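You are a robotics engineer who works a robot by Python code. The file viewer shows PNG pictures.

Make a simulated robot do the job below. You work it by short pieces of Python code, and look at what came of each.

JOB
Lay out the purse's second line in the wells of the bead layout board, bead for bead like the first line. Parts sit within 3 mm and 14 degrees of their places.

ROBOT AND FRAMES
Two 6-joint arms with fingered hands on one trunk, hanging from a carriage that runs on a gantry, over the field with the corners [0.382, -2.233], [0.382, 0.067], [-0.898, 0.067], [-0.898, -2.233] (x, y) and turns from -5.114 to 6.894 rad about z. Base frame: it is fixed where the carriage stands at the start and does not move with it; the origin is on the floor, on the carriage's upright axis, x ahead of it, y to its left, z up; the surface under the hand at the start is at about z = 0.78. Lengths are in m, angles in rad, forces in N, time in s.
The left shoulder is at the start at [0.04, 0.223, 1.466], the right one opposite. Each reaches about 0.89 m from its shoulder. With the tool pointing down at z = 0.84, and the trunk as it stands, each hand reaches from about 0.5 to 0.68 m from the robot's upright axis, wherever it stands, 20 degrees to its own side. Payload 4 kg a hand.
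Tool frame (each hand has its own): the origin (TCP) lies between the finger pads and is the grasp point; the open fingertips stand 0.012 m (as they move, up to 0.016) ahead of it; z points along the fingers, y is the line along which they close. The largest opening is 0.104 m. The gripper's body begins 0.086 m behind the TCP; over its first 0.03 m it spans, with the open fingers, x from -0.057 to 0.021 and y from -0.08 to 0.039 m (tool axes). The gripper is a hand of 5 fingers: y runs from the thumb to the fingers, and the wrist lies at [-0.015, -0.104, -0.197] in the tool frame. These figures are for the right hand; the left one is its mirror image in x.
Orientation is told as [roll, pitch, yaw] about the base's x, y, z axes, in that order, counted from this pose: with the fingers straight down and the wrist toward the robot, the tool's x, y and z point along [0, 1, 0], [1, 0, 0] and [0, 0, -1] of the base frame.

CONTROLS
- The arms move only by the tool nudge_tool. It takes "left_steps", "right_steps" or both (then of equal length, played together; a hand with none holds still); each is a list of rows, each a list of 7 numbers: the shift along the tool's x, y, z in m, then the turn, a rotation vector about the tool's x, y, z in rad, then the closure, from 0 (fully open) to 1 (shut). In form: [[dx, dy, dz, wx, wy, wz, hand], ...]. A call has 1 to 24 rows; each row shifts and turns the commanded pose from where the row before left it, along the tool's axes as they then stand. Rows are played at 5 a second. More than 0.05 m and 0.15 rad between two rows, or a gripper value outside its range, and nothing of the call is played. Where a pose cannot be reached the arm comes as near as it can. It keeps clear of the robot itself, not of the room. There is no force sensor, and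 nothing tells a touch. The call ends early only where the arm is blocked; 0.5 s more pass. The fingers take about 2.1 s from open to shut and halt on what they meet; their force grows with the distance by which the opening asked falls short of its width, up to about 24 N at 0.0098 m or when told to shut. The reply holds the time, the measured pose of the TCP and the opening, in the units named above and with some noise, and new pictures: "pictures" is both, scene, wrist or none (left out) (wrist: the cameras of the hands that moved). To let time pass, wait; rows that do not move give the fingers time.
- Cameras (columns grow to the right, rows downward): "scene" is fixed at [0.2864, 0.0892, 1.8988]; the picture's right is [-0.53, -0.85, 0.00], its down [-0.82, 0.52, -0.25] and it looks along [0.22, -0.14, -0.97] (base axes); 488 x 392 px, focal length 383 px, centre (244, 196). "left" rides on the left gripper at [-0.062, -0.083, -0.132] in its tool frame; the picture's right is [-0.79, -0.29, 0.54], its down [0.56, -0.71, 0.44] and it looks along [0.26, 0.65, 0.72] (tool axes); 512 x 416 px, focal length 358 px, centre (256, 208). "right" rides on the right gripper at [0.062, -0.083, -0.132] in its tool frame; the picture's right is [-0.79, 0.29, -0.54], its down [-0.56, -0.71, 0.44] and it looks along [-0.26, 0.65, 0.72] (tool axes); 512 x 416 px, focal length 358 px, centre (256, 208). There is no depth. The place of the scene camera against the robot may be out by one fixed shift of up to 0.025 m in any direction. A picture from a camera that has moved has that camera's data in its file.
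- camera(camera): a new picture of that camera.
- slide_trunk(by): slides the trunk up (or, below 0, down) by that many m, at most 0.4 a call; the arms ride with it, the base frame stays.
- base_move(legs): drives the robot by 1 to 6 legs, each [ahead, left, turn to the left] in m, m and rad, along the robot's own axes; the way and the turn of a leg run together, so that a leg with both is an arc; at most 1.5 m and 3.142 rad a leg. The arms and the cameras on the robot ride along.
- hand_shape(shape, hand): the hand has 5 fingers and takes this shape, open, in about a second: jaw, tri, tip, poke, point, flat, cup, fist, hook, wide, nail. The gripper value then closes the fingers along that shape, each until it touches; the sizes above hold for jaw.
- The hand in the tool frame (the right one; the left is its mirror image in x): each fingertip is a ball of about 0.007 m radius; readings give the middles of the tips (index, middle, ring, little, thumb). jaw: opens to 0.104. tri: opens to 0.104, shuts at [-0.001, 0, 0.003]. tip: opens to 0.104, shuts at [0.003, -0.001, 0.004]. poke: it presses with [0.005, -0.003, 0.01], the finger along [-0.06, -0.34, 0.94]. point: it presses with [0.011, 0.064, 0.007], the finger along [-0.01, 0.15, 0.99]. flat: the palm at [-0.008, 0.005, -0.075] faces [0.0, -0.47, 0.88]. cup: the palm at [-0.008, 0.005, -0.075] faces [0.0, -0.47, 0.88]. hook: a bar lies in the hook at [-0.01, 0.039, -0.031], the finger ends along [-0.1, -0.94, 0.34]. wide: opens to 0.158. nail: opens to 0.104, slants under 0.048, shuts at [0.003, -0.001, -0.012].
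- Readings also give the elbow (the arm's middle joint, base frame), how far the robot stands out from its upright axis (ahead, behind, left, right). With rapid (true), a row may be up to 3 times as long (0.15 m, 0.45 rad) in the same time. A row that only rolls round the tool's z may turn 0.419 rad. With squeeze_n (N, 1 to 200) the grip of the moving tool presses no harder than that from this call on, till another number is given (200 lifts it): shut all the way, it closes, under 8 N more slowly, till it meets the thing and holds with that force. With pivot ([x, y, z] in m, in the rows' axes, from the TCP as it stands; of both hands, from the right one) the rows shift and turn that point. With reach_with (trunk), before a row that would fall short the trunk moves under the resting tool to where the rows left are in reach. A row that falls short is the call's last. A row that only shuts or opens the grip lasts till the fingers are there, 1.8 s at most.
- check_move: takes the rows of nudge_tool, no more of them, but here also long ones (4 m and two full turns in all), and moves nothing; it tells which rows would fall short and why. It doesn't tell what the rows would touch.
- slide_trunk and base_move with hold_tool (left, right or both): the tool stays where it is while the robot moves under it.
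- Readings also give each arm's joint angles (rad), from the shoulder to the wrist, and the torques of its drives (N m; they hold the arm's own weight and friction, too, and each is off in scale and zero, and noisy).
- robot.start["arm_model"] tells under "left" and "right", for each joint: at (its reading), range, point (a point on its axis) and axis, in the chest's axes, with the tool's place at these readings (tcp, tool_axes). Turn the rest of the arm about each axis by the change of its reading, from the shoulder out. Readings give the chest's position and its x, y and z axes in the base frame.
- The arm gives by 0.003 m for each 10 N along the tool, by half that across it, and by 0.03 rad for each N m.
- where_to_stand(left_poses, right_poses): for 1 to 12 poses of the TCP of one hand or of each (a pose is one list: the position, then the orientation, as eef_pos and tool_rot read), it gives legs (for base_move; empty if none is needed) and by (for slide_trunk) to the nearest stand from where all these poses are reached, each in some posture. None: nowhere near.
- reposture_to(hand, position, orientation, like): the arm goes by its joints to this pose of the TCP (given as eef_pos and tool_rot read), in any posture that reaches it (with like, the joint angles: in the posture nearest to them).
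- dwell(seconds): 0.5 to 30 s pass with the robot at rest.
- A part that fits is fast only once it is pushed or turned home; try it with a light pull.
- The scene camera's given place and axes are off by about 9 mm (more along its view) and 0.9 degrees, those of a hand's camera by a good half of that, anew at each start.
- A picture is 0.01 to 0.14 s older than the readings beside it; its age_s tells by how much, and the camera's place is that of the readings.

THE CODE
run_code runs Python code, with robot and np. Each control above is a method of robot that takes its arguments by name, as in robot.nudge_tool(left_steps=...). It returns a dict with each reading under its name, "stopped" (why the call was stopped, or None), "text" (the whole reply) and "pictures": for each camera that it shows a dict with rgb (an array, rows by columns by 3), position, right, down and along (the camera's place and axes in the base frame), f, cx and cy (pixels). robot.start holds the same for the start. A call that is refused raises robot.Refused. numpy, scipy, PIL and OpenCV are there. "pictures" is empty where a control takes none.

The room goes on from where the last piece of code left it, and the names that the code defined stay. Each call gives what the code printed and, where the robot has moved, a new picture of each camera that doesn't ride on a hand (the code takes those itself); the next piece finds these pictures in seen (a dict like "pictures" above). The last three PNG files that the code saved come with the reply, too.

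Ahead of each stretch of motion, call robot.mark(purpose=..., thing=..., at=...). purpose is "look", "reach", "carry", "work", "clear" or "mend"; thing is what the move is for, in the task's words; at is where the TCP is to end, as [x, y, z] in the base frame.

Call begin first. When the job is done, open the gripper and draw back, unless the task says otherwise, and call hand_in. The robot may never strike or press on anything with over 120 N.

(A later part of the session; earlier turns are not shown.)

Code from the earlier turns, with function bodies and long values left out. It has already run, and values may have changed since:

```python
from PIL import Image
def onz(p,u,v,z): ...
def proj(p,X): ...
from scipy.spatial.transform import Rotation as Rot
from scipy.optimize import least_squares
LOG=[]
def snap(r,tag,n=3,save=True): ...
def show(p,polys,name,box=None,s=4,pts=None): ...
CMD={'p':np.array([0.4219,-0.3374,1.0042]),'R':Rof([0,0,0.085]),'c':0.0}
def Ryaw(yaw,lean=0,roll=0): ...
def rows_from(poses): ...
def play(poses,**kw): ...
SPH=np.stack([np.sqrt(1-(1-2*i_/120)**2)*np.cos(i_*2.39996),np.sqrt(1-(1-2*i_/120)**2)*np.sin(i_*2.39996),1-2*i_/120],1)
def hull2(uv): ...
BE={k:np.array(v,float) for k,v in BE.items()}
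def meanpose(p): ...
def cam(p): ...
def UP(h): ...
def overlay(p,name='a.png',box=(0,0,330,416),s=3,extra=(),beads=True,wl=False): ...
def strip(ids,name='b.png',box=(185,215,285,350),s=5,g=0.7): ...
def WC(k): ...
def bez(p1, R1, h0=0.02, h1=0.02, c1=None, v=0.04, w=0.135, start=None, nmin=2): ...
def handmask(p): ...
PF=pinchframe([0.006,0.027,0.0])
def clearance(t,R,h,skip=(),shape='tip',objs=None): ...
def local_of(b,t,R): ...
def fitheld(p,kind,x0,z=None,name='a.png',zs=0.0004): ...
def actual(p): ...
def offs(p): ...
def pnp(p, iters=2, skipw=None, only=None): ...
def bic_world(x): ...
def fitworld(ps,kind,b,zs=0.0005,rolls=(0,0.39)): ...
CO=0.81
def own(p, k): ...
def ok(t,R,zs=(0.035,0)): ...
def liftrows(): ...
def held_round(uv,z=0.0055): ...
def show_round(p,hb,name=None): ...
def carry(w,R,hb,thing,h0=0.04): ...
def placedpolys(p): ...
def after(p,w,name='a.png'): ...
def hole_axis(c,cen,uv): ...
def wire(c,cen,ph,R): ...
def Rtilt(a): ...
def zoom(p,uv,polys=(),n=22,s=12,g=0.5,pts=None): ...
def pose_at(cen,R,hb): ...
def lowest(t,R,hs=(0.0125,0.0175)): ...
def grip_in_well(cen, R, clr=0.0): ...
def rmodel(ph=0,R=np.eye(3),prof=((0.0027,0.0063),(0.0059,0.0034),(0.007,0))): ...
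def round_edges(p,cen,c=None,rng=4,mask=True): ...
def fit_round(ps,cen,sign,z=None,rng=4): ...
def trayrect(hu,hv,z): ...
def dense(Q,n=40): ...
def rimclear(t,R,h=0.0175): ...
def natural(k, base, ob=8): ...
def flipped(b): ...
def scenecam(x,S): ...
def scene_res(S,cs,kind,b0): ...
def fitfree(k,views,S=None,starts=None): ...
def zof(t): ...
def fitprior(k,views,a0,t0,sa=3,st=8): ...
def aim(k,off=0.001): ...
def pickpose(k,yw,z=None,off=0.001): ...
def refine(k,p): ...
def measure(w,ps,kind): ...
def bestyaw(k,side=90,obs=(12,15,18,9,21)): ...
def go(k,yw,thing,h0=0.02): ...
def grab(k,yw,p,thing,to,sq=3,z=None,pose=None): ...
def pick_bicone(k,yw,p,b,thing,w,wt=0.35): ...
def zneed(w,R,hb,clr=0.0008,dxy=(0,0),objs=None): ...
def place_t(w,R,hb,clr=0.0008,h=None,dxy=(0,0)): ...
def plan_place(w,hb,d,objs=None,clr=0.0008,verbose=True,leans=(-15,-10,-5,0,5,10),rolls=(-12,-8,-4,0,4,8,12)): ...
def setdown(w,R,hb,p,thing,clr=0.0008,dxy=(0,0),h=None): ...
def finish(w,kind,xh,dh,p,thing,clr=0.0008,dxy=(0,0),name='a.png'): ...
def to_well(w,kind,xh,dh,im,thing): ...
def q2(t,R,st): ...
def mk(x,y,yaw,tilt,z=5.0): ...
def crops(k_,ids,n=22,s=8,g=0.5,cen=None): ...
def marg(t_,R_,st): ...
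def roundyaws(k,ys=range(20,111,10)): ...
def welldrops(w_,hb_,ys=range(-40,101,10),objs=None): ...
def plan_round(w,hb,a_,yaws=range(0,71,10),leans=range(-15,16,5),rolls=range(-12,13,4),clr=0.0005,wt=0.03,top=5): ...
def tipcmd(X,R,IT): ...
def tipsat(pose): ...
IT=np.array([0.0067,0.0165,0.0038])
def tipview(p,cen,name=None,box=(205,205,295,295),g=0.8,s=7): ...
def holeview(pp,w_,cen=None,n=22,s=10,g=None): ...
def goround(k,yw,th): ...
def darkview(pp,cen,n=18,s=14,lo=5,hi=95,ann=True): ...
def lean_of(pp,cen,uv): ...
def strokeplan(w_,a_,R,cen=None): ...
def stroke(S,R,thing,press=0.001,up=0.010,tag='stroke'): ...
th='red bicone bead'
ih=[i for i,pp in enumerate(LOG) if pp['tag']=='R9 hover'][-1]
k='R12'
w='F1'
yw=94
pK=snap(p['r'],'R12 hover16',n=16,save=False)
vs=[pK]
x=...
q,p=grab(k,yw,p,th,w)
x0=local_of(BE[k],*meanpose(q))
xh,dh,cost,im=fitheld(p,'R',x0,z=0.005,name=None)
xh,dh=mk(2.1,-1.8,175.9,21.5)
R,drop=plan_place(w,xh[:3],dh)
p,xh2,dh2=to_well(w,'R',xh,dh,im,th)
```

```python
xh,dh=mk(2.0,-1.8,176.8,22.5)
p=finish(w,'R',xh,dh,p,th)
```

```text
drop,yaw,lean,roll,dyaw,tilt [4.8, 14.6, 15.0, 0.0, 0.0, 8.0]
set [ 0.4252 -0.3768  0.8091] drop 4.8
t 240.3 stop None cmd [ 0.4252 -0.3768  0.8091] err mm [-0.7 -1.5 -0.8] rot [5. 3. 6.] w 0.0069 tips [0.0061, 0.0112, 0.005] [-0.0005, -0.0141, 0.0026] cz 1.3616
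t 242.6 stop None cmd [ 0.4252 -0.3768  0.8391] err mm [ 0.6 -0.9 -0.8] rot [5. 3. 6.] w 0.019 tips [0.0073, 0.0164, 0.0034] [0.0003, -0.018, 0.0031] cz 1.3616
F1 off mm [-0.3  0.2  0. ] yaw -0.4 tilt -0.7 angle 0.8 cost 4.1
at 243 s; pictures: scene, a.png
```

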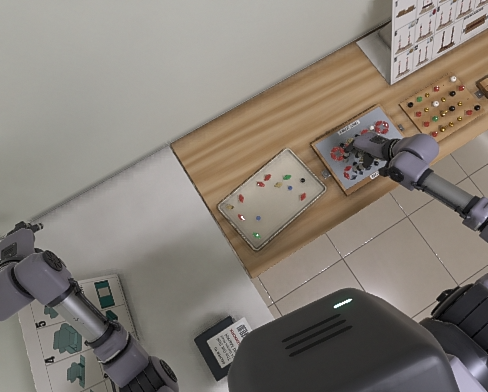

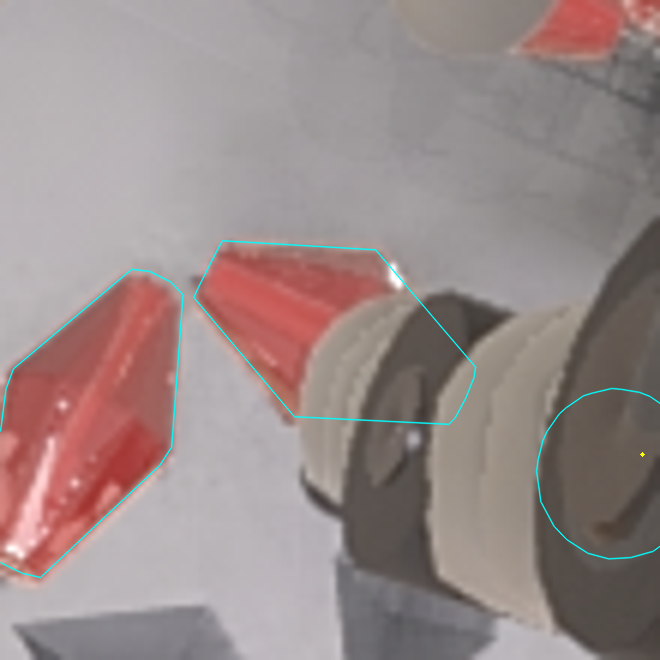

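```python
k='R11';w='N3'
x,cost=fitworld([pK,LOG[47],LOG[ih]],'R',BE[k]);print(x[:3],np.degrees(x[3:]),cost,BE[k])
if np.linalg.norm(x[:2]-BE[k][:2])<0.002:BE[k]=np.r_[x[:2],0.7922,x[3:5]]
yw=np.degrees(BE[k][3])+90-12;print(yw,clearance(*pickpose(k,yw),0.0175,[k]),rimclear(*pickpose(k,yw)),ok(*pickpose(k,yw)))
p,b=go(k,yw,th)
```

```text
[ 0.4212 -0.2116  0.7916] [-60.078    2.8766   2.9007] 40.75144939099268 [ 0.4211 -0.2119  0.7922 -1.0708  0.0864]
17.92196355997074 (np.float64(13.3), 'B2') 1.9 ok
t 244.4 stop None cmd [ 0.4232 -0.2135  0.8206] err mm [-0.7 -1.4  1.4] rot [-1. -0. -0.] w 0.019 tips [0.0073, 0.0164, 0.0034] [0.0003, -0.018, 0.0031] cz 1.3617
offs [-0.7 -1.2 -0.2] n 4 own None None clear (np.float64(13.3), 'B2')
refine [-0.2  0.5  0. ] 0.5 free [-0.3  0.4  0. ] [-66.6  21.2] 5.6
at 244 s; pictures: scene, b.png
```

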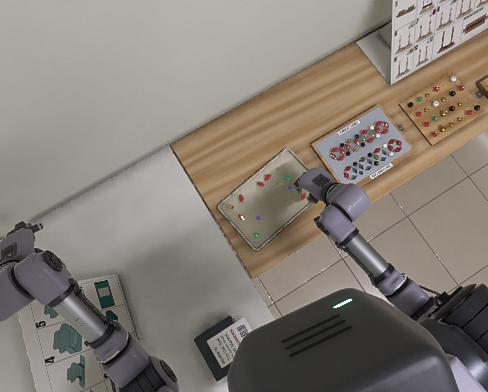

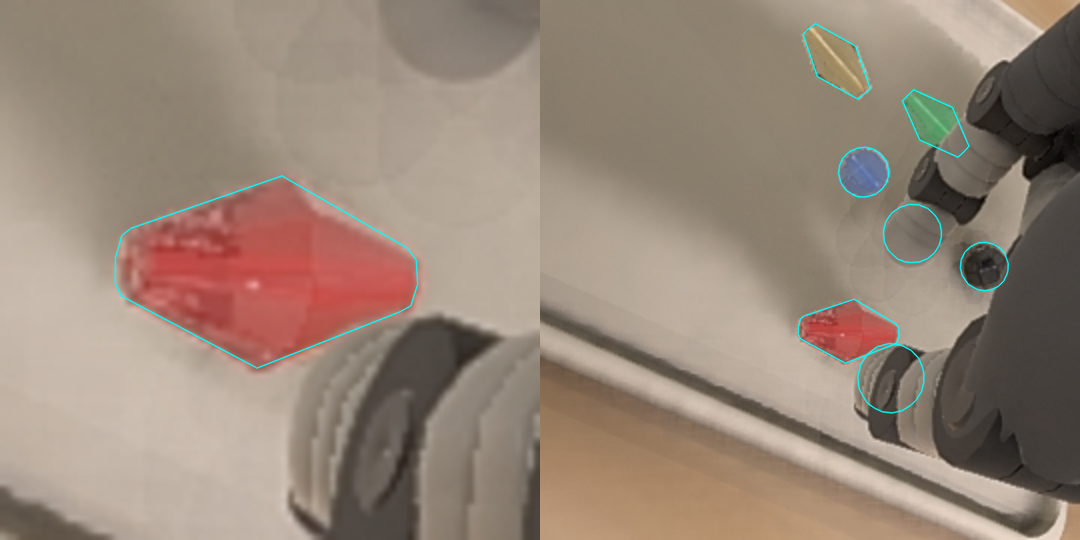

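```python
pK2=snap(p['r'],'R11 hover16',n=16,save=False);pnp(pK2)
def pickcarry(k,yw,p,b,th,w,wt=0.5):
    xh,dh,im=pick_bicone(k,yw,p,b,th,w,wt=wt)
    if abs(np.degrees(xh[4]))>14 or not(-158<np.degrees(xh[3])<-140):print('fit replaced');xh,dh=mk(xh[0]*1000,xh[1]*1000,-148.5,-2)
    x1=xh.copy();p,xh,dh=to_well(w,k[0],xh,dh,im,th);return p,xh,dh,x1
p,xh,dh,x1=pickcarry(k,yw,p,b,th,w)
```

```text
t 245.2 stop None cmd [ 0.4237 -0.2123  0.7967] err mm [ 0.4 -1.2 -0.8] rot [ 1.  0. -0.] w 0.019 tips [0.0073, 0.0164, 0.0034] [0.0003, -0.018, 0.0031] cz 1.3616
elbow 7.63 7.7
t 246.3 stop None cmd [ 0.4237 -0.2123  0.7967] err mm [ 0.  -1.6 -0.8] rot [ 1.  0. -0.] w 0.0098 tips [0.0058, 0.0119, 0.0041] [-0.001, -0.0133, 0.0035] cz 1.3616
t 247.3 stop None cmd [ 0.4237 -0.2123  0.8147] err mm [-0.1 -1.6 -0.9] rot [ 1.  0. -0.] w 0.0098 tips [0.0058, 0.0119, 0.0041] [-0.001, -0.0133, 0.0035] cz 1.3616
before [ 2.6 -2.6  4.4] [-155.5    2.9]
held [ 2.5 -1.2  5. ] [-149.4    3.4   -5.7] cost 5.1
drop,yaw,lean,roll,dyaw,tilt [4.1, -18.2, 0.0, 0.0, 0.0, 3.0]
place [ 0.3901 -0.4885  0.8085] drop 4.1
t 250.4 stop None cmd [ 0.3901 -0.4885  0.8245] err mm [ 0.1 -2.   0.7] rot [ 3. -3.  2.] w 0.0098 tips [0.0058, 0.0119, 0.0041] [-0.001, -0.0133, 0.0035] cz 1.3616
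offs [-0.3 -0.9  0.1] 0 49
held [ 2.6 -1.3  5. ] [-147.3    0.9  -31.5] cost 7.9
at 250 s; pictures: scene, b.png
```

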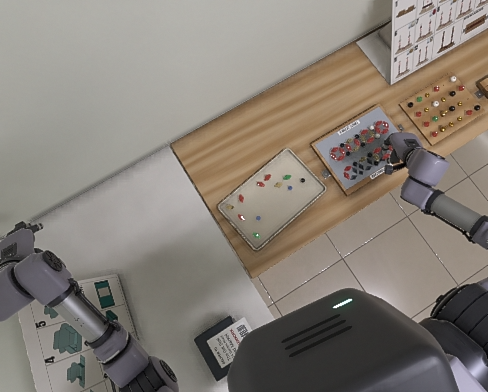

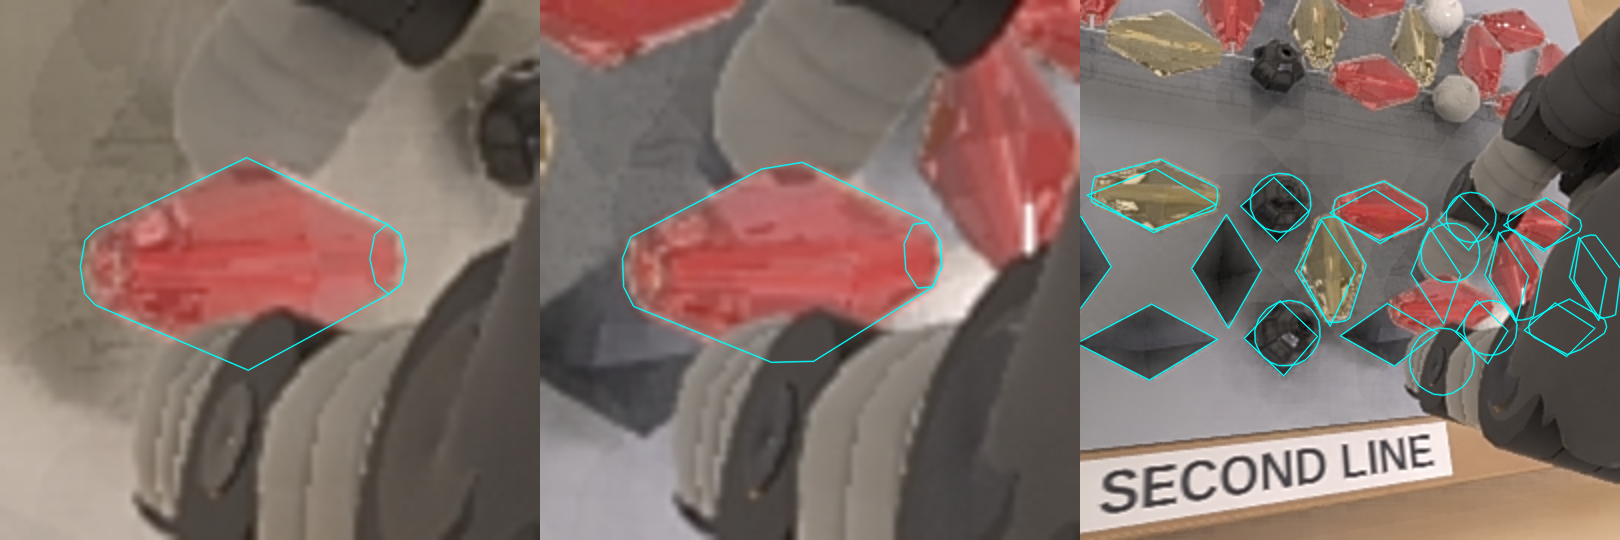

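```python
xh,dh=mk(2.55,-1.25,-148.3,2)
p=finish(w,'R',xh,dh,p,th)
```

```text
drop,yaw,lean,roll,dyaw,tilt [4.1, -19.2, 0.0, 0.0, 0.0, 2.0]
set [ 0.3903 -0.4879  0.8085] drop 4.1
t 251.2 stop None cmd [ 0.3903 -0.4879  0.8085] err mm [ 0.4 -0.9 -0.1] rot [ 4. -5.  2.] w 0.0099 tips [0.0061, 0.0106, 0.0038] [-0.001, -0.0133, 0.0035] cz 1.3617
t 253.5 stop None cmd [ 0.3903 -0.4879  0.8385] err mm [-0.6 -2.4 -0.7] rot [ 3. -4.  2.] w 0.0203 tips [0.0073, 0.0162, 0.0039] [0.0, -0.0183, 0.0035] cz 1.3616
N3 off mm [-0.4  0.3  0. ] yaw -4.0 tilt -11.8 angle 12.5 cost 5.6
at 254 s; pictures: scene, a.png
```

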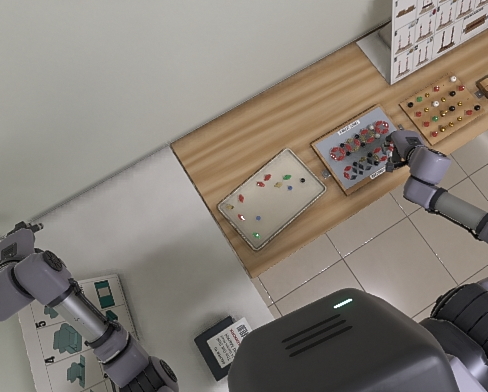

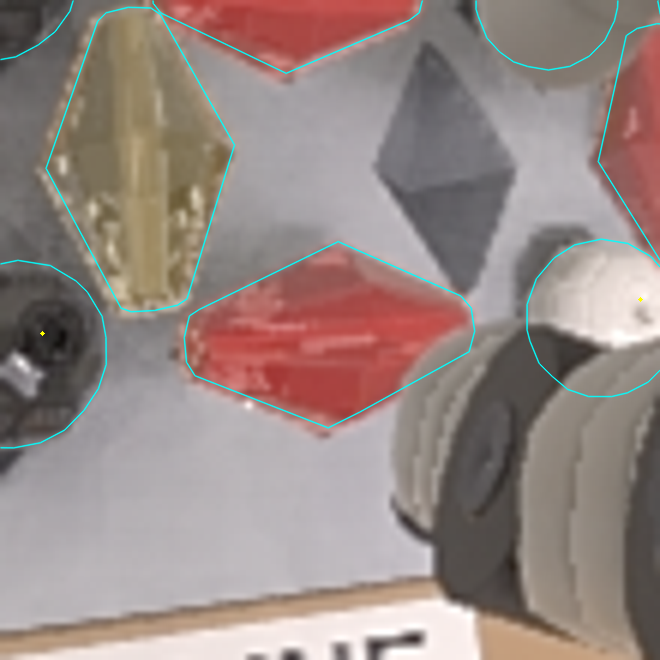

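```python
iK1=[i for i,pp in enumerate(LOG) if pp['tag']=='K1 down'][-1];pnp(LOG[iK1])
L=[(pK,BE['K4']),(pK2,BE['K4']),(LOG[47],BE['K4']),(LOG[iK1],BE['K1'])]
Image.fromarray(np.hstack([darkview(pp,cc_,n=19,s=12,ann=False,lo=5,hi=110) for pp,cc_ in L])).save('b.png')
for pp,cc_ in L:
    c_=cam(pp);v_=c_['position']-cc_;print((v_/np.linalg.norm(v_)).round(2),np.round(c_['right'],2),np.round(c_['down'],2))
```

```text
origin 212 359 s 12
origin 263 244 s 12
origin 176 266 s 12
origin 220 266 s 12
[-0.45 -0.2   0.87] [0.83 0.16 0.54] [ 0.44 -0.78 -0.44]
[-0.58  0.34  0.74] [ 0.36 -0.76  0.54] [-0.66 -0.61 -0.44]
[-0.47 -0.14  0.87] [ 0.76 -0.37  0.54] [-0.11 -0.89 -0.44]
[-0.56 -0.12  0.82] [ 0.78 -0.33  0.54] [-0.08 -0.89 -0.44]
at 254 s; pictures: b.png
```

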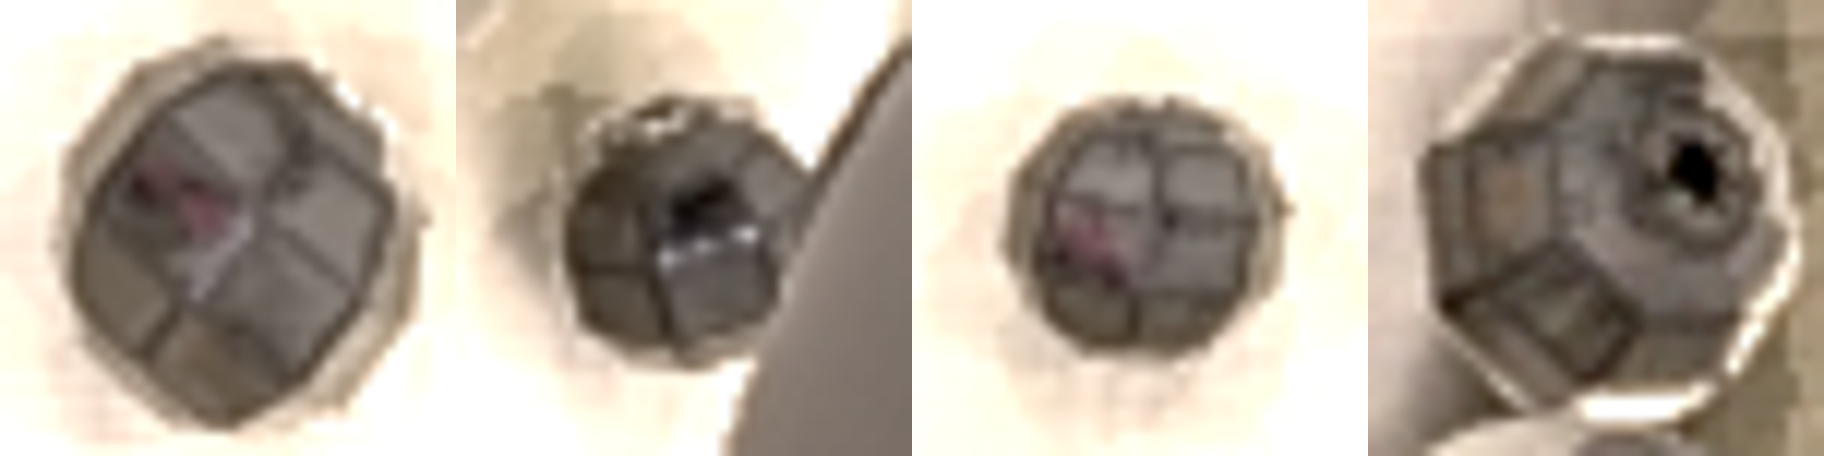

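```python
ob1={(0,0):(300,142),(1,0):(258,215),(2,0):(185,307),(3,0):(143,362),(0,1):(390,197),(1,1):(348,295),(2,1):(288,372),(3,1):(230,428),(0,-1):(235,65),(1,-1):(168,122),(2,-1):(95,210),(3,-1):(70,285)}
ob2={(0,0):(243,150),(1,0):(245,215),(2,0):(223,295),(3,0):(220,345),(0,1):(331,152),(1,1):(338,222),(2,1):(316,300),(0,-1):(160,150),(1,-1):(143,205),(2,-1):(133,275)}
def vert(x,i,j,sg):
    Rb=Rot.from_rotvec(x[3:6]).as_matrix();th_=x[6+i];ph=sg*j*np.pi/4
    return x[:3]+Rb@(x[10]*np.array([np.sin(th_)*np.cos(ph),np.sin(th_)*np.sin(ph),np.cos(th_)]))
best=None
cA,cB=cam(pK),cam(LOG[47])
for sg in(1,-1):
    def f(x):
        o=[proj(cA,vert(x,i,j,sg))-(np.array(u)/12+[212,359]) for(i,j),u in ob1.items()]+[proj(cB,vert(x,i,j,sg))-(np.array(u)/12+[176,266])-x[11:13] for(i,j),u in ob2.items()]
        return np.r_[np.concatenate(o),(x[2]-0.791)/0.0003,x[11:13]/1.0,(x[10]-0.007)/0.0002]
    Rb=np.stack([[-.4,0,.9],np.cross([0,1,0],[-.4,0,.9]),[0,1,0]],1)
    s=least_squares(f,np.r_[BE['K4'],Rot.from_matrix(Rb).as_rotvec(),np.radians([55,88,125,155]),0.007,0,0],x_scale=[.001]*3+[.1]*7+[.001,1,1])
    if best is None or s.cost<best[0]:best=(s.cost,s.x,sg)
cost,xk,sg=best;Rb=Rot.from_rotvec(xk[3:6]).as_matrix();axK=Rb[:,2]
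print(cost,xk[:3],np.degrees(xk[6:10]),xk[10],'axis',axK,np.degrees(np.arctan2(axK[1],axK[0])),np.degrees(np.arcsin(axK[2])))
def wire(c_,cen,Rb,ths=(20,55,90,125,160),rad=0.007):
    P_=np.array([[cen+Rb@(rad*np.array([np.sin(t_)*np.cos(j*np.pi/4),np.sin(t_)*np.sin(j*np.pi/4),np.cos(t_)])) for j in range(8)] for t_ in np.radians(ths)]);out=[]
    for i in range(len(ths)-1):
        for j in range(8):
            Q=np.array([P_[i,j],P_[i,(j+1)%8],P_[i+1,(j+1)%8],P_[i+1,j]]);m=Q.mean(0)
            if (m-cen)@(c_['position']-m)>0:out.append(proj(c_,Q))
    return out
ims=[]
for pp in(pK,pK2,LOG[47]):
    c_=cam(pp);ims.append(zoom(pp,proj(c_,xk[:3]),wire(c_,xk[:3],Rb),n=19,s=12,g=0.5))
Image.fromarray(np.hstack(ims)).save('b.png')
```

```text
4.264727792649488 [ 0.4644 -0.2398  0.791 ] [ 48.5392  75.6841 107.6313 132.6995] 0.007082383436671567 axis [0.266  0.84   0.4729] 72.42635823284355 28.22080335205274
at 254 s; pictures: b.png
```

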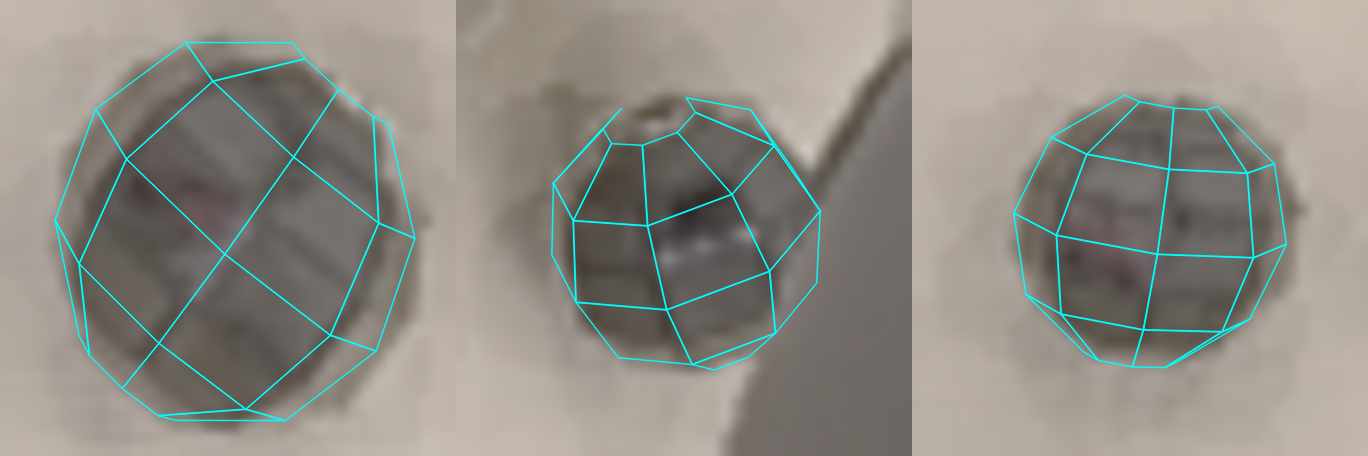

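```python
print(fit_round([pK,pK2],BE['B2'],1,z=0.791),BE['B2'])
Image.fromarray(np.hstack([zoom(pp,proj(cam(pp),BE['B2']),[hull2(proj(cam(pp),BE['B2']+SPH*0.007)),proj(cam(pp),BE['B2']+np.outer([-1,1],[0.0066*np.cos(np.radians(74)),0.0066*np.sin(np.radians(74)),0]))],n=22,s=10,g=0.9) for pp in(pK,pK2,LOG[[i for i,pp in enumerate(LOG) if pp['tag']=='R11 lift'][-1]])])).save('b.png')
def rollpath(cen,az,deg,R,n,press=0.0009):
    u_=np.array([np.cos(np.radians(az)),np.sin(np.radians(az)),0]);out=[]
    for s in np.linspace(0,1,n+1):
        th_=np.radians(deg)*s;ph=(th_-np.radians(deg)/2)/2.15
        X=np.r_[cen[:2],0.7846+0.00665]+u_*(0.00665*th_+0.01435*np.sin(ph))+UP(0.01435*np.cos(ph)-press)
        out.append(tipcmd(X,R,IT))
    return out,cen+u_*0.00665*np.radians(deg)
BE['K4']=xk[:3].copy()
for y_ in(-20,-5,10,25):
    R_=Ryaw(y_,0,6)@PF.T
    for k_,az,deg in(('B2',-106,90),('K4',-107.6,62)):
        P_,e_=rollpath(BE[k_],az,deg,R_,6)
        print(y_,k_,min(clearance(t_,R_,0.0175,[k_]) for t_ in P_),min(rimclear(t_,R_) for t_ in P_),ok(P_[0],R_),e_)
old=BE['K4'].copy();BE['K4']=e_;roundyaws('K4',range(-30,61,10));BE['K4']=old
```

```text
(array([ 0.4648, -0.1938,  0.7909,  0.0066]), 2) [ 0.4648 -0.1936  0.791 ]
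-20 B2 (np.float64(17.7), 'G3') 31.7 ok [ 0.4619 -0.2036  0.791 ]
-20 K4 (np.float64(28.9), 'V1') 18.4 ok [ 0.4623 -0.2466  0.791 ]
-5 B2 (np.float64(17.1), 'G3') 28.1 ok [ 0.4619 -0.2036  0.791 ]
-5 K4 (np.float64(28.5), 'V1') 18.7 ok [ 0.4623 -0.2466  0.791 ]
10 B2 (np.float64(16.8), 'G3') 27.1 ok [ 0.4619 -0.2036  0.791 ]
10 K4 (np.float64(27.9), 'V1') 18.5 ok [ 0.4623 -0.2466  0.791 ]
25 B2 (np.float64(16.9), 'G3') 28.3 ok [ 0.4619 -0.2036  0.791 ]
25 K4 (np.float64(27.3), 'V1') 13.3 ok [ 0.4623 -0.2466  0.791 ]
K4 -30 (np.float64(30.5), 'B2') 6.5 ok
K4 -20 (np.float64(31.7), 'V1') 9.6 ok
K4 -10 (np.float64(28.3), 'V1') 12.7 ok
K4 0 (np.float64(24.7), 'V1') 16.1 ok
K4 10 (np.float64(21.3), 'V1') 19.5 ok
K4 20 (np.float64(18.2), 'V1') 17.1 ok
K4 30 (np.float64(15.9), 'V1') 13.7 ok
K4 40 (np.float64(14.6), 'V1') 10.5 ok
K4 50 (np.float64(14.4), 'V1') 7.5 ok
K4 60 (np.float64(15.5), 'V1') 5.0 ok
at 254 s; pictures: scene, b.png
```

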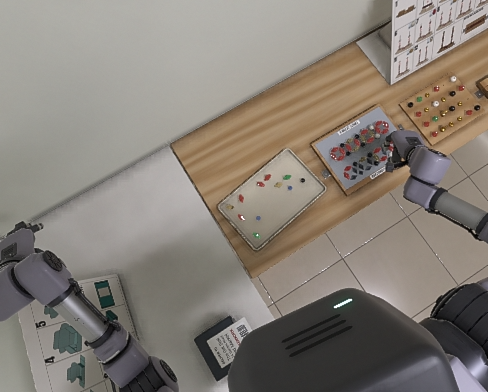

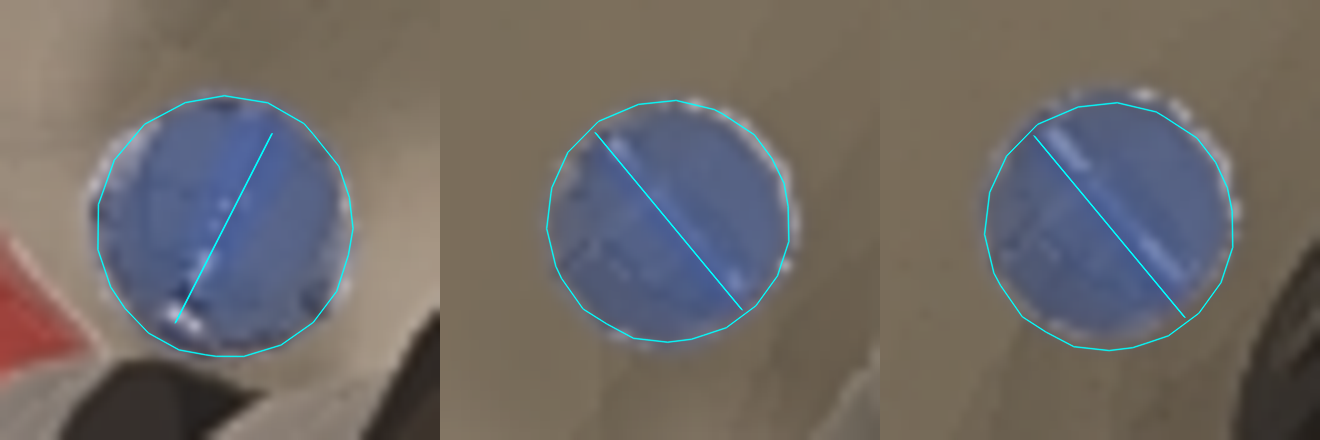

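```python
R=Ryaw(15,0,6)@PF.T
P_,eB=rollpath(BE['B2'],-104,90,R,6)
robot.mark(purpose='mend',thing='spare blue bead',at=[float(v) for v in P_[-1]])
a=bez(P_[0]+UP(0.006),R,0.02,0.03,v=0.04);assert 'every row' in robot.check_move(right_steps=rows_from(a))['text']
r=play(a);p=snap(r,'B2 roll hover',n=4,save=False);pnp(p);print('offs',(offs(p)*1000).round(1),list(p['ob']))
print(fit_round([p],BE['B2'],1,z=0.791))
Image.fromarray(np.hstack([tipview(p,BE['B2'],box=(195,215,285,305),s=6),overlay(p,None,box=(60,130,330,400),s=2)])).save('b.png')
```

```text
t 256.4 stop None cmd [ 0.4503 -0.195   0.8148] err mm [-1.2 -0.9 -0.5] rot [ 1.  5. -2.] w 0.0203 tips [0.0073, 0.0162, 0.0039] [0.0, -0.0183, 0.0035] cz 1.3616
offs [-0.8 -0.8 -0.9] ['R1', 'R3', 'R4', 'G3']
(array([ 0.464 , -0.1941,  0.791 ,  0.0064]), 1)
at 256 s; pictures: scene, b.png
```

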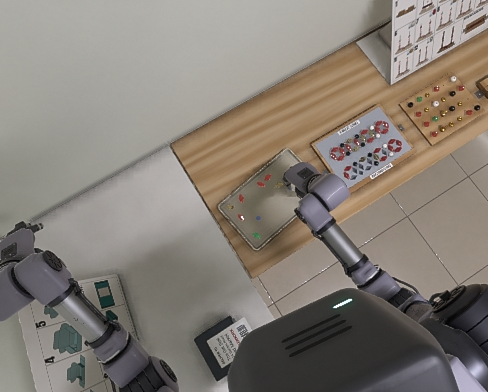

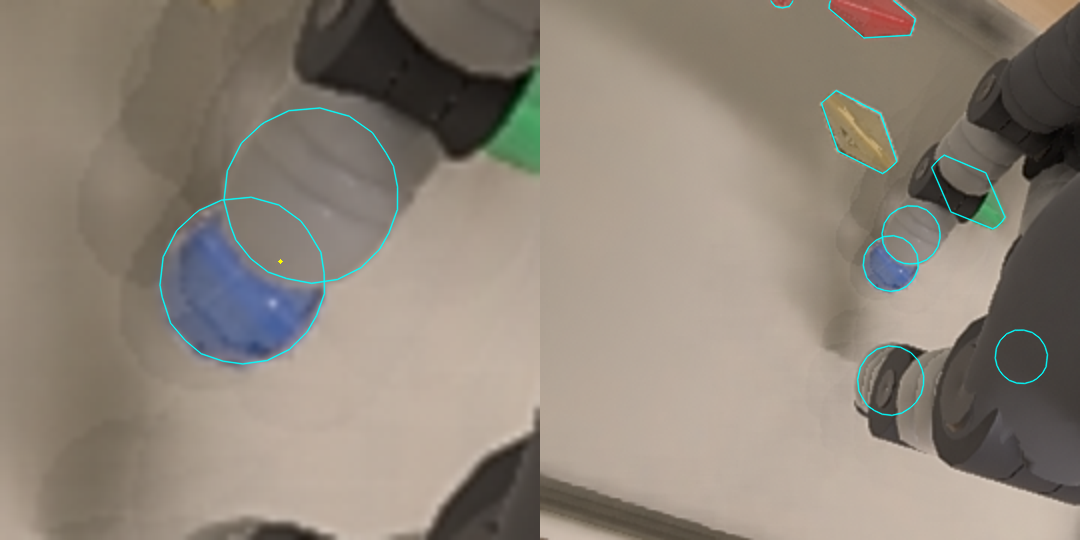

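```python
o_=-offs(p)*0.8+np.array([-0.0003,-0.0003,0])
a=[(P_[0]+o_+UP(0.0015),R,CO)]+[(t_+o_,R,CO) for t_ in P_]+[(P_[-1]+o_,R,CO)]
r=play(a);pb=snap(r,'B2 rolled',n=3,save=False);pnp(pb);print('offs',(offs(pb)*1000).round(1))
Image.fromarray(np.hstack([tipview(pb,eB,box=(195,215,285,305),s=6),overlay(pb,None,box=(60,130,330,400),s=2)])).save('b.png')
```

```text
t 258.5 stop None cmd [ 0.4456 -0.2147  0.8095] err mm [-0.1 -0.2 -0.9] rot [ 1.  5. -2.] w 0.0203 tips [0.0074, 0.0161, 0.0039] [0.0, -0.0183, 0.0035] cz 1.3616
offs [-0.1 -0.8 -0.5]
at 259 s; pictures: scene, b.png
```

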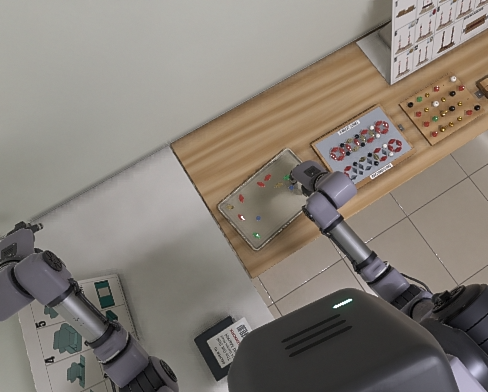

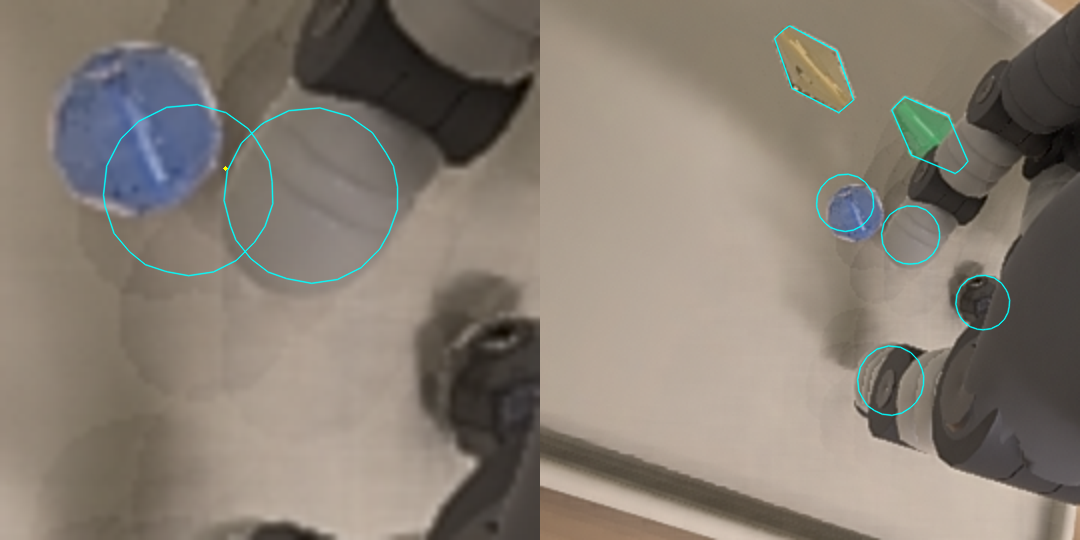

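```python
pb=snap(pb['r'],'B2 rolled12',n=12,save=False);pnp(pb);c_=cam(pb)
cB=onz(c_,195+136/6,215+130/6,0.791);fr=fit_round([pb],cB,1,z=0.791);print(cB,fr)
aB=hole_axis(c_,cB,(195+104/6,215+72/6));print(aB,np.degrees(np.arctan2(aB[1],aB[0])),np.degrees(np.arcsin(aB[2])))
def axl(az,el):return np.array([np.cos(np.radians(az))*np.cos(np.radians(el)),np.sin(np.radians(az))*np.cos(np.radians(el)),np.sin(np.radians(el))])
Image.fromarray(np.hstack([zoom(pb,proj(c_,cB),[hull2(proj(c_,cB+SPH*0.007)),proj(c_,cB+np.outer([-1,1],0.0066*axl(az,el)))],n=22,s=10,g=0.9) for az,el in((76,28),(66,28),(76,0))])).save('b.png')
```

```text
[ 0.464  -0.1971  0.791 ] (array([ 0.4639, -0.1969,  0.791 ,  0.0065]), 1)
[0.1725 0.8733 0.4555] 78.82720992826687 27.099325731694073
at 259 s; pictures: b.png
```

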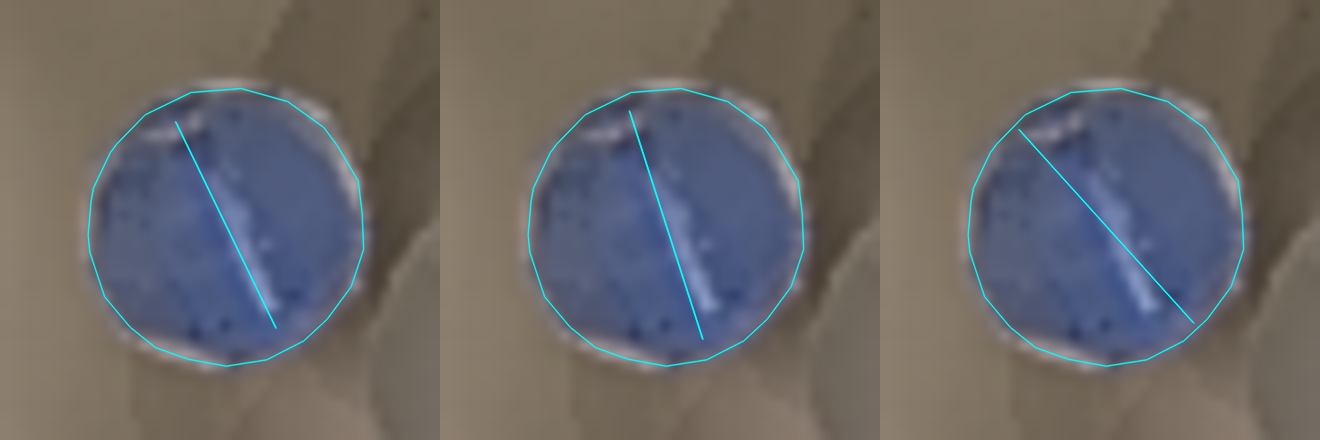

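```python
BE['B2']=np.r_[0.4639,-0.1970,0.791]
P_,eB=rollpath(BE['B2'],-103,64,R,5,press=0.0021)
o_=np.array([0.0002,0.0006,0.0006])
c_=CMD['p']
robot.mark(purpose='mend',thing='spare blue bead',at=[float(v) for v in P_[-1]])
a=[(c_+UP(0.005),R,CO),(c_*0.5+0.5*(P_[0]+o_)+UP(0.008),R,CO),(P_[0]+o_+UP(0.007),R,CO),(P_[0]+o_+UP(0.002),R,CO)]+[(t_+o_,R,CO) for t_ in P_]+[(P_[-1]+o_,R,CO)]
r=play(a);pb=snap(r,'B2 rolled2',n=6,save=False);pnp(pb);print('offs',(offs(pb)*1000).round(1),r['right_joint torques'])
Image.fromarray(np.hstack([tipview(pb,eB,box=(195,215,285,305),s=6),overlay(pb,None,box=(60,130,330,400),s=2)])).save('b.png')
```

```text
t 261.2 stop None cmd [ 0.4459 -0.2136  0.8086] err mm [-0.4 -2.1  0.2] rot [ 1.  5. -2.] w 0.0179 tips [0.0065, 0.018, 0.0047] [0.0, -0.0183, 0.0035] cz 1.3616
offs [-0.2 -1.6 -0.3] [7.65, 2.73, 0.92, 7.93, -0.98, 0.59, -0.03]
at 261 s; pictures: scene, b.png
```

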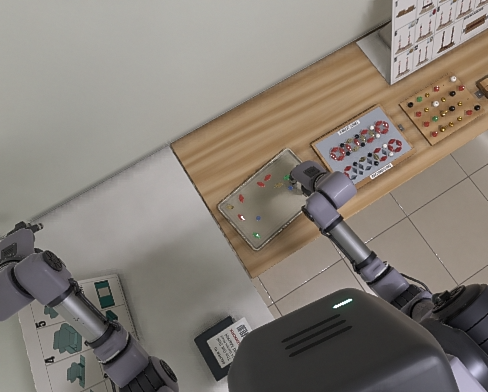

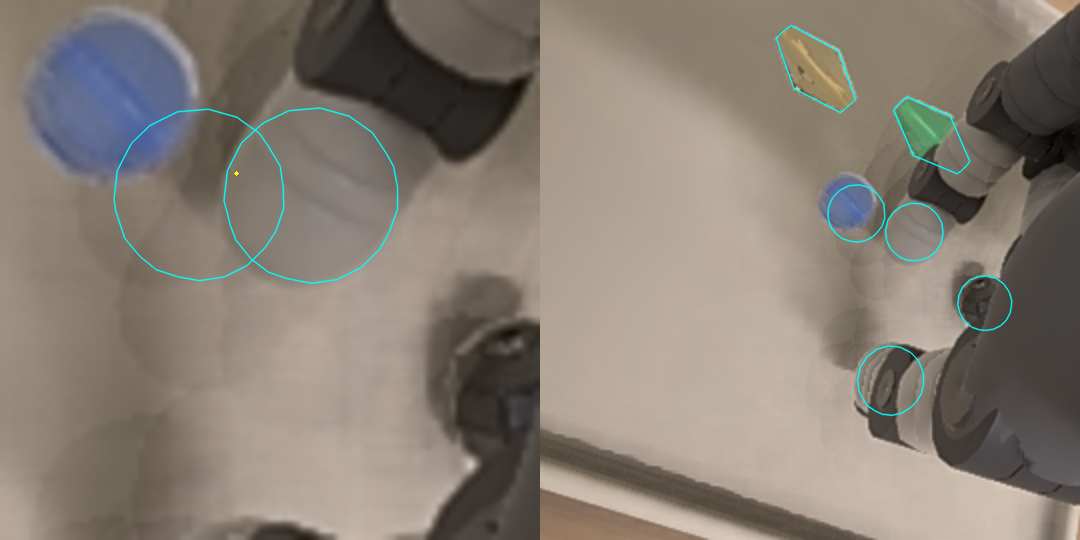

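```python
pb=snap(pb['r'],'B2 rolled2b',n=10,save=False);pnp(pb);c_=cam(pb)
cB=onz(c_,195+113/6,215+95/6,0.791);fr=fit_round([pb],cB,1,z=0.791);print(cB,fr)
Image.fromarray(np.hstack([zoom(pb,proj(c_,cB),[hull2(proj(c_,cB+SPH*0.007)),proj(c_,cB+np.outer([-1,1],0.0066*axl(az,el)))],n=24,s=10,g=0.9) for az,el in((76,0),)]+[zoom(LOG[-2],proj(c_,cB),n=24,s=10,g=0.9)])).save('b.png')
print(pb.get('age_s'),[ (k_,v) for k_,v in pb.items() if k_ not in('rgb','r','ob','we')])
```

```text
[ 0.4653 -0.1934  0.791 ] (array([ 0.4647, -0.1934,  0.791 ,  0.0065]), 1)
0.017 [('position', array([ 0.3749, -0.1551,  0.9485])), ('right', array([ 0.3776, -0.7609,  0.5277])), ('down', array([-0.7223, -0.5986, -0.3462])), ('along', array([ 0.5793, -0.2504, -0.7756])), ('f', 357.8), ('cx', 256.0), ('cy', 208.0), ('age_s', 0.017), ('tag', 'B2 rolled2b'), ('h', {'R3': array([[172.875,  79.875],
       [172.375,  81.125],
       [170.125,  86.125],
       [164.125,  98.125],
       [163.125,  99.875],
       [162.875, 100.125],
       [160.875, 101.125],
       [159.375, 101.375],
       [157.625, 101.375],
       [156.625, 101.125],
       [154.625, 100.375],
       [153.375,  99.125],
       [152.375,  97.875],
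       [143.625,  80.375],
       [143.125,  78.875],
       [143.125,  77.375],
       [145.125,  70.625],
       [145.375,  70.125],
       [152.125,  59.625],
       [152.625,  58.875],
       [153.625,  57.875],
       [154.375,  57.375],
       [154.875,  57.125],
       [155.625,  56.875],
       [156.875,  56.625],
       [157.625,  56.625],
       [159.625,  57.125],
       [160.625,  57.625],
       [161.625,  58.625],
       [172.375,  77.125],
       [172.625,  77.625],
       [172.875,  78.625]], dtype=float32), 'R4': array([[228.875, 109.875],
       [228.625, 112.625],
       [226.625, 117.625],
       [226.125, 118.125],
       [223.875, 118.375],
       [215.125, 119.125],
       [207.625, 119.375],
       [202.625, 119.375],
       [201.875, 119.125],
       [201.375, 118.875],
       [195.625, 114.125],
       [192.625, 111.625],
       [187.625, 107.375],
       [184.625, 104.375],
       [183.875, 101.875],
       [183.875, 100.375],
       [184.125,  99.125],
       [184.875,  97.125],
       [185.125,  96.625],
       [185.625,  95.875],
       [186.625,  94.875],
       [187.125,  94.625],
       [187.875,  94.375],
       [189.625,  94.125],
       [204.875,  92.875],
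       [210.125,  92.875],
       [210.625,  93.125],
       [211.375,  93.625],
       [227.375, 106.625],
       [228.375, 107.625],
       [228.875, 108.625]], dtype=float32), 'G3': array([[216.875, 181.125],
       [216.625, 181.625],
       [215.875, 182.625],
       [215.375, 183.125],
       [212.875, 185.125],
       [209.625, 185.875],
       [209.125, 185.875],
       [190.875, 176.875],
       [186.875, 174.125],
       [186.375, 173.625],
       [182.375, 161.875],
       [179.625, 150.625],
       [179.375, 148.125],
       [179.375, 147.375],
       [180.625, 145.875],
       [181.625, 144.875],
       [182.125, 144.625],
       [184.125, 144.375],
       [185.625, 144.375],
       [186.375, 144.625],
       [187.375, 145.125],
       [194.125, 148.625],
       [207.875, 156.125],
       [208.375, 156.625],
       [214.375, 172.125],
       [216.375, 178.375],
       [216.875, 180.375]], dtype=float32)}), ('d', array([-0.0001, -0.0006, -0.0002, -0.0004,  0.0003, -0.0002]))]
at 261 s; pictures: b.png
```

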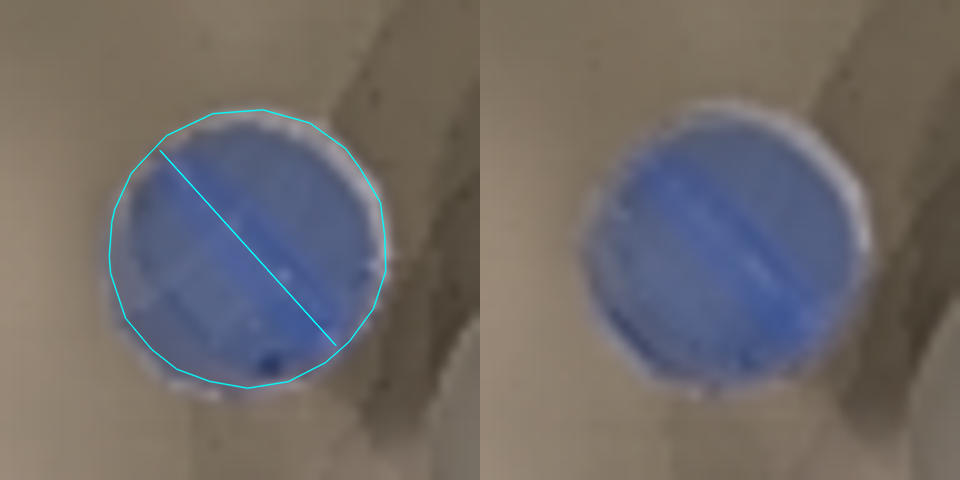

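```python
BE['B2']=np.r_[0.4646,-0.1935,0.791];uB=axl(-103,0)
def fpos(cen,trav,ph,press):
    return tipcmd(np.r_[cen[:2],0.7846+0.00665]+uB*(trav+0.01435*np.sin(np.radians(ph)))+UP(0.01435*np.cos(np.radians(ph))-press),R,IT)
o_=np.array([0.0002,0.0009,0.0005]);s0=fpos(BE['B2'],0,-24,0.0020)+o_;c_=CMD['p']
a=[(c_+UP(0.006),R,CO),(c_*0.5+0.5*s0+UP(0.009),R,CO),(s0+UP(0.008),R,CO),(s0+UP(0.003),R,CO),(s0,R,CO)]
r=play(a);pa=snap(r,'B2 touch',n=4,save=False);pnp(pa);print('offs',(offs(pa)*1000).round(1),r['right_joint torques'])
def rollview(pp,cen,box=(195,215,285,305)):
    c_=cam(pp);q=dict(pp);q['rgb']=255*(pp['rgb']/255)**0.8
    return show(q,[hull2(proj(c_,cen+SPH*0.007))],None,box,6,[proj(c_,cen+uB*j*0.001) for j in range(0,13,2)])
a=[(fpos(BE['B2'],0.00665*np.radians(t_),-24+t_/2.15,0.0020)+o_,R,CO) for t_ in(11,22,33,44)]
r=play(a);pb=snap(r,'B2 half',n=4,save=False);pnp(pb);print('offs',(offs(pb)*1000).round(1),r['right_joint torques'])
Image.fromarray(np.hstack([rollview(pa,BE['B2']),rollview(pb,BE['B2']+uB*0.00665*np.radians(44))])).save('b.png')
```

```text
t 262.9 stop None cmd [ 0.4504 -0.1933  0.8079] err mm [ 1.7 -1.9  2.1] rot [-0.  1. -2.] w 0.0203 tips [0.007, 0.0147, 0.004] [0.0, -0.0183, 0.0035] cz 1.3617
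offs [ 1.4 -0.8  1.9] [4.92, 2.0, 0.72, 6.13, -0.71, 0.23, -0.04]
t 264.1 stop None cmd [ 0.4481 -0.2031  0.8091] err mm [ 0.2 -0.3  2.3] rot [ 4. -0. -2.] w 0.0191 tips [0.0071, 0.0177, 0.0044] [0.0, -0.0183, 0.0035] cz 1.3617
offs [1.2 0.3 2. ] [5.12, 3.31, 0.87, 5.81, -0.82, 0.16, -0.07]
at 264 s; pictures: scene, b.png
```

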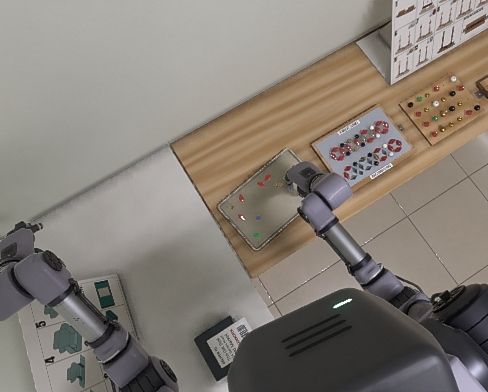

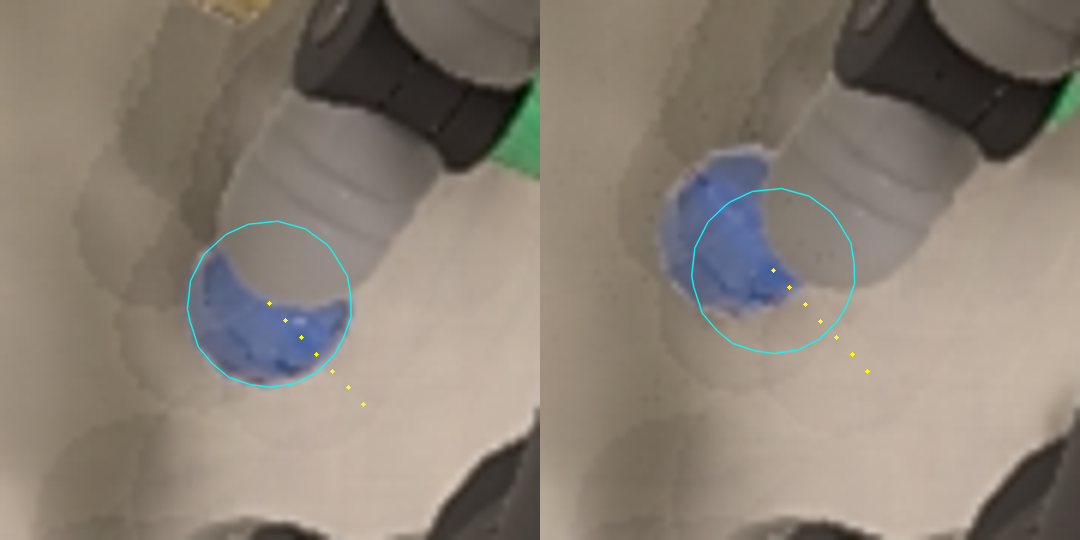

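```python
pb2=snap(pb['r'],'B2 half12',n=12,save=False);pnp(pb2)
def blueview(pp,cen,n=24,s=11):
    c_=cam(pp);uv=proj(c_,cen);u0,v0=int(uv[0])-n,int(uv[1])-n;print('origin',u0,v0)
    q=dict(pp);q['rgb']=255*np.clip((pp['rgb']-30)/130,0,1)
    return show(q,[hull2(proj(c_,cen+SPH*0.007))],None,(u0,v0,u0+2*n,v0+2*n),s)
Image.fromarray(np.hstack([blueview(pa,BE['B2']),blueview(pb,BE['B2']),blueview(pb2,BE['B2'])])).save('b.png')
for pp in(pa,pb,pb2):print((actual(pp)[0]+actual(pp)[1]@IT-BE['B2'])*1000)
```

```text
origin 215 241
origin 203 228
origin 203 228
[ 2.9125  5.7962 13.7321]
[ 0.4217 -2.9485 15.139 ]
[ 0.4124 -2.9501 15.1391]
at 264 s; pictures: b.png
```

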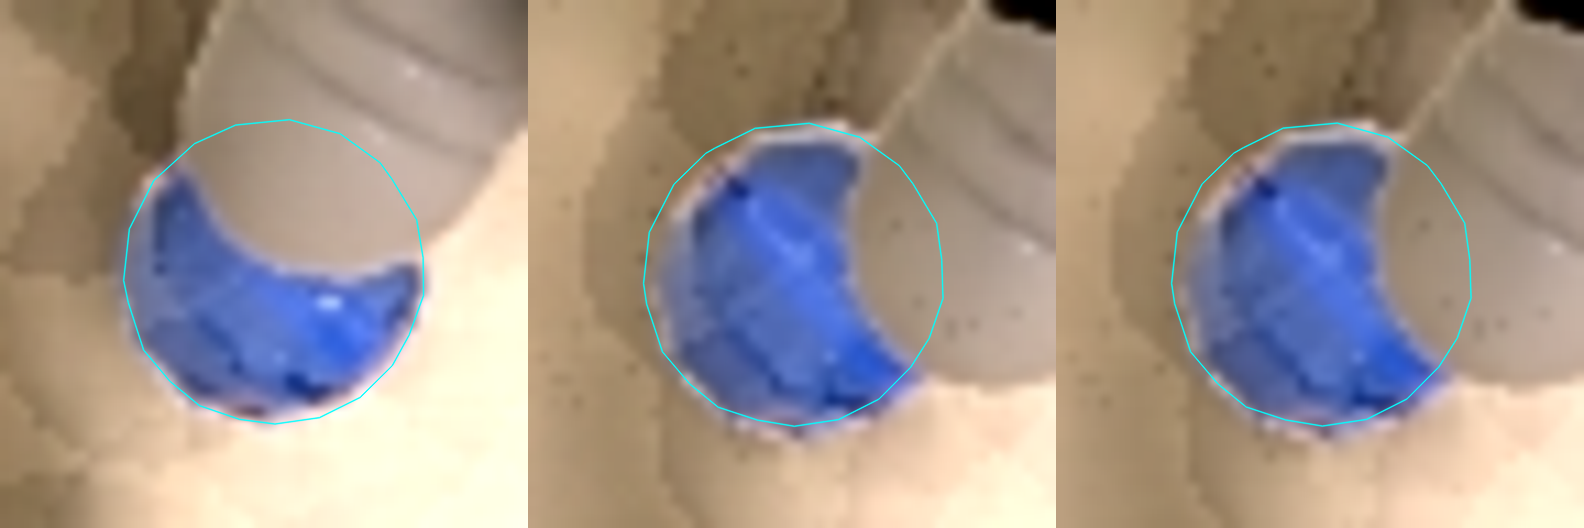

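```python
s0=fpos(BE['B2'],0,-24,-0.0001)+o_;c_=CMD['p']
a=[(c_+UP(0.006),R,CO),(s0+UP(0.006),R,CO),(s0+UP(0.002),R,CO),(s0,R,CO)]
r=play(a);pa=snap(r,'B2 touch',n=4,save=False);pnp(pa);print('offs',(offs(pa)*1000).round(1),r['right_joint torques'])
a=[(fpos(BE['B2'],0.00665*np.radians(t_),-24+t_/2.15,-0.0001)+o_,R,CO) for t_ in(11,22,33,44)]
r=play(a);pb=snap(r,'B2 half',n=4,save=False);pnp(pb);print('offs',(offs(pb)*1000).round(1),r['right_joint torques'])
Image.fromarray(np.hstack([rollview(pa,BE['B2']),rollview(pb,BE['B2']),blueview(pb,BE['B2']+uB*0.003,n=27,s=10)])).save('b.png')
for pp in(pa,pb):print((actual(pp)[0]+actual(pp)[1]@IT-BE['B2'])*1000)
```

```text
t 265.1 stop None cmd [ 0.4504 -0.1933  0.81  ] err mm [-1.   0.3  0.2] rot [ 1.  4. -0.] w 0.0196 tips [0.0072, 0.0161, 0.0047] [0.0, -0.0183, 0.0035] cz 1.3616
offs [-0.6 -0.7 -0.4] [6.91, 2.89, 0.67, 8.07, -0.95, 0.72, 0.04]
t 266.2 stop None cmd [ 0.4481 -0.2031  0.8112] err mm [ 0.4 -1.6  0.4] rot [ 1.  4. -0.] w 0.0196 tips [0.0072, 0.0161, 0.0047] [0.0, -0.0183, 0.0035] cz 1.3616
offs [-0.2 -1.2 -0.4] [6.91, 3.02, 0.79, 8.22, -0.83, 0.77, 0.06]
origin 203 226
[ 0.884   5.875  13.5421]
[-0.9978 -4.4201 14.7665]
at 266 s; pictures: scene, b.png
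```

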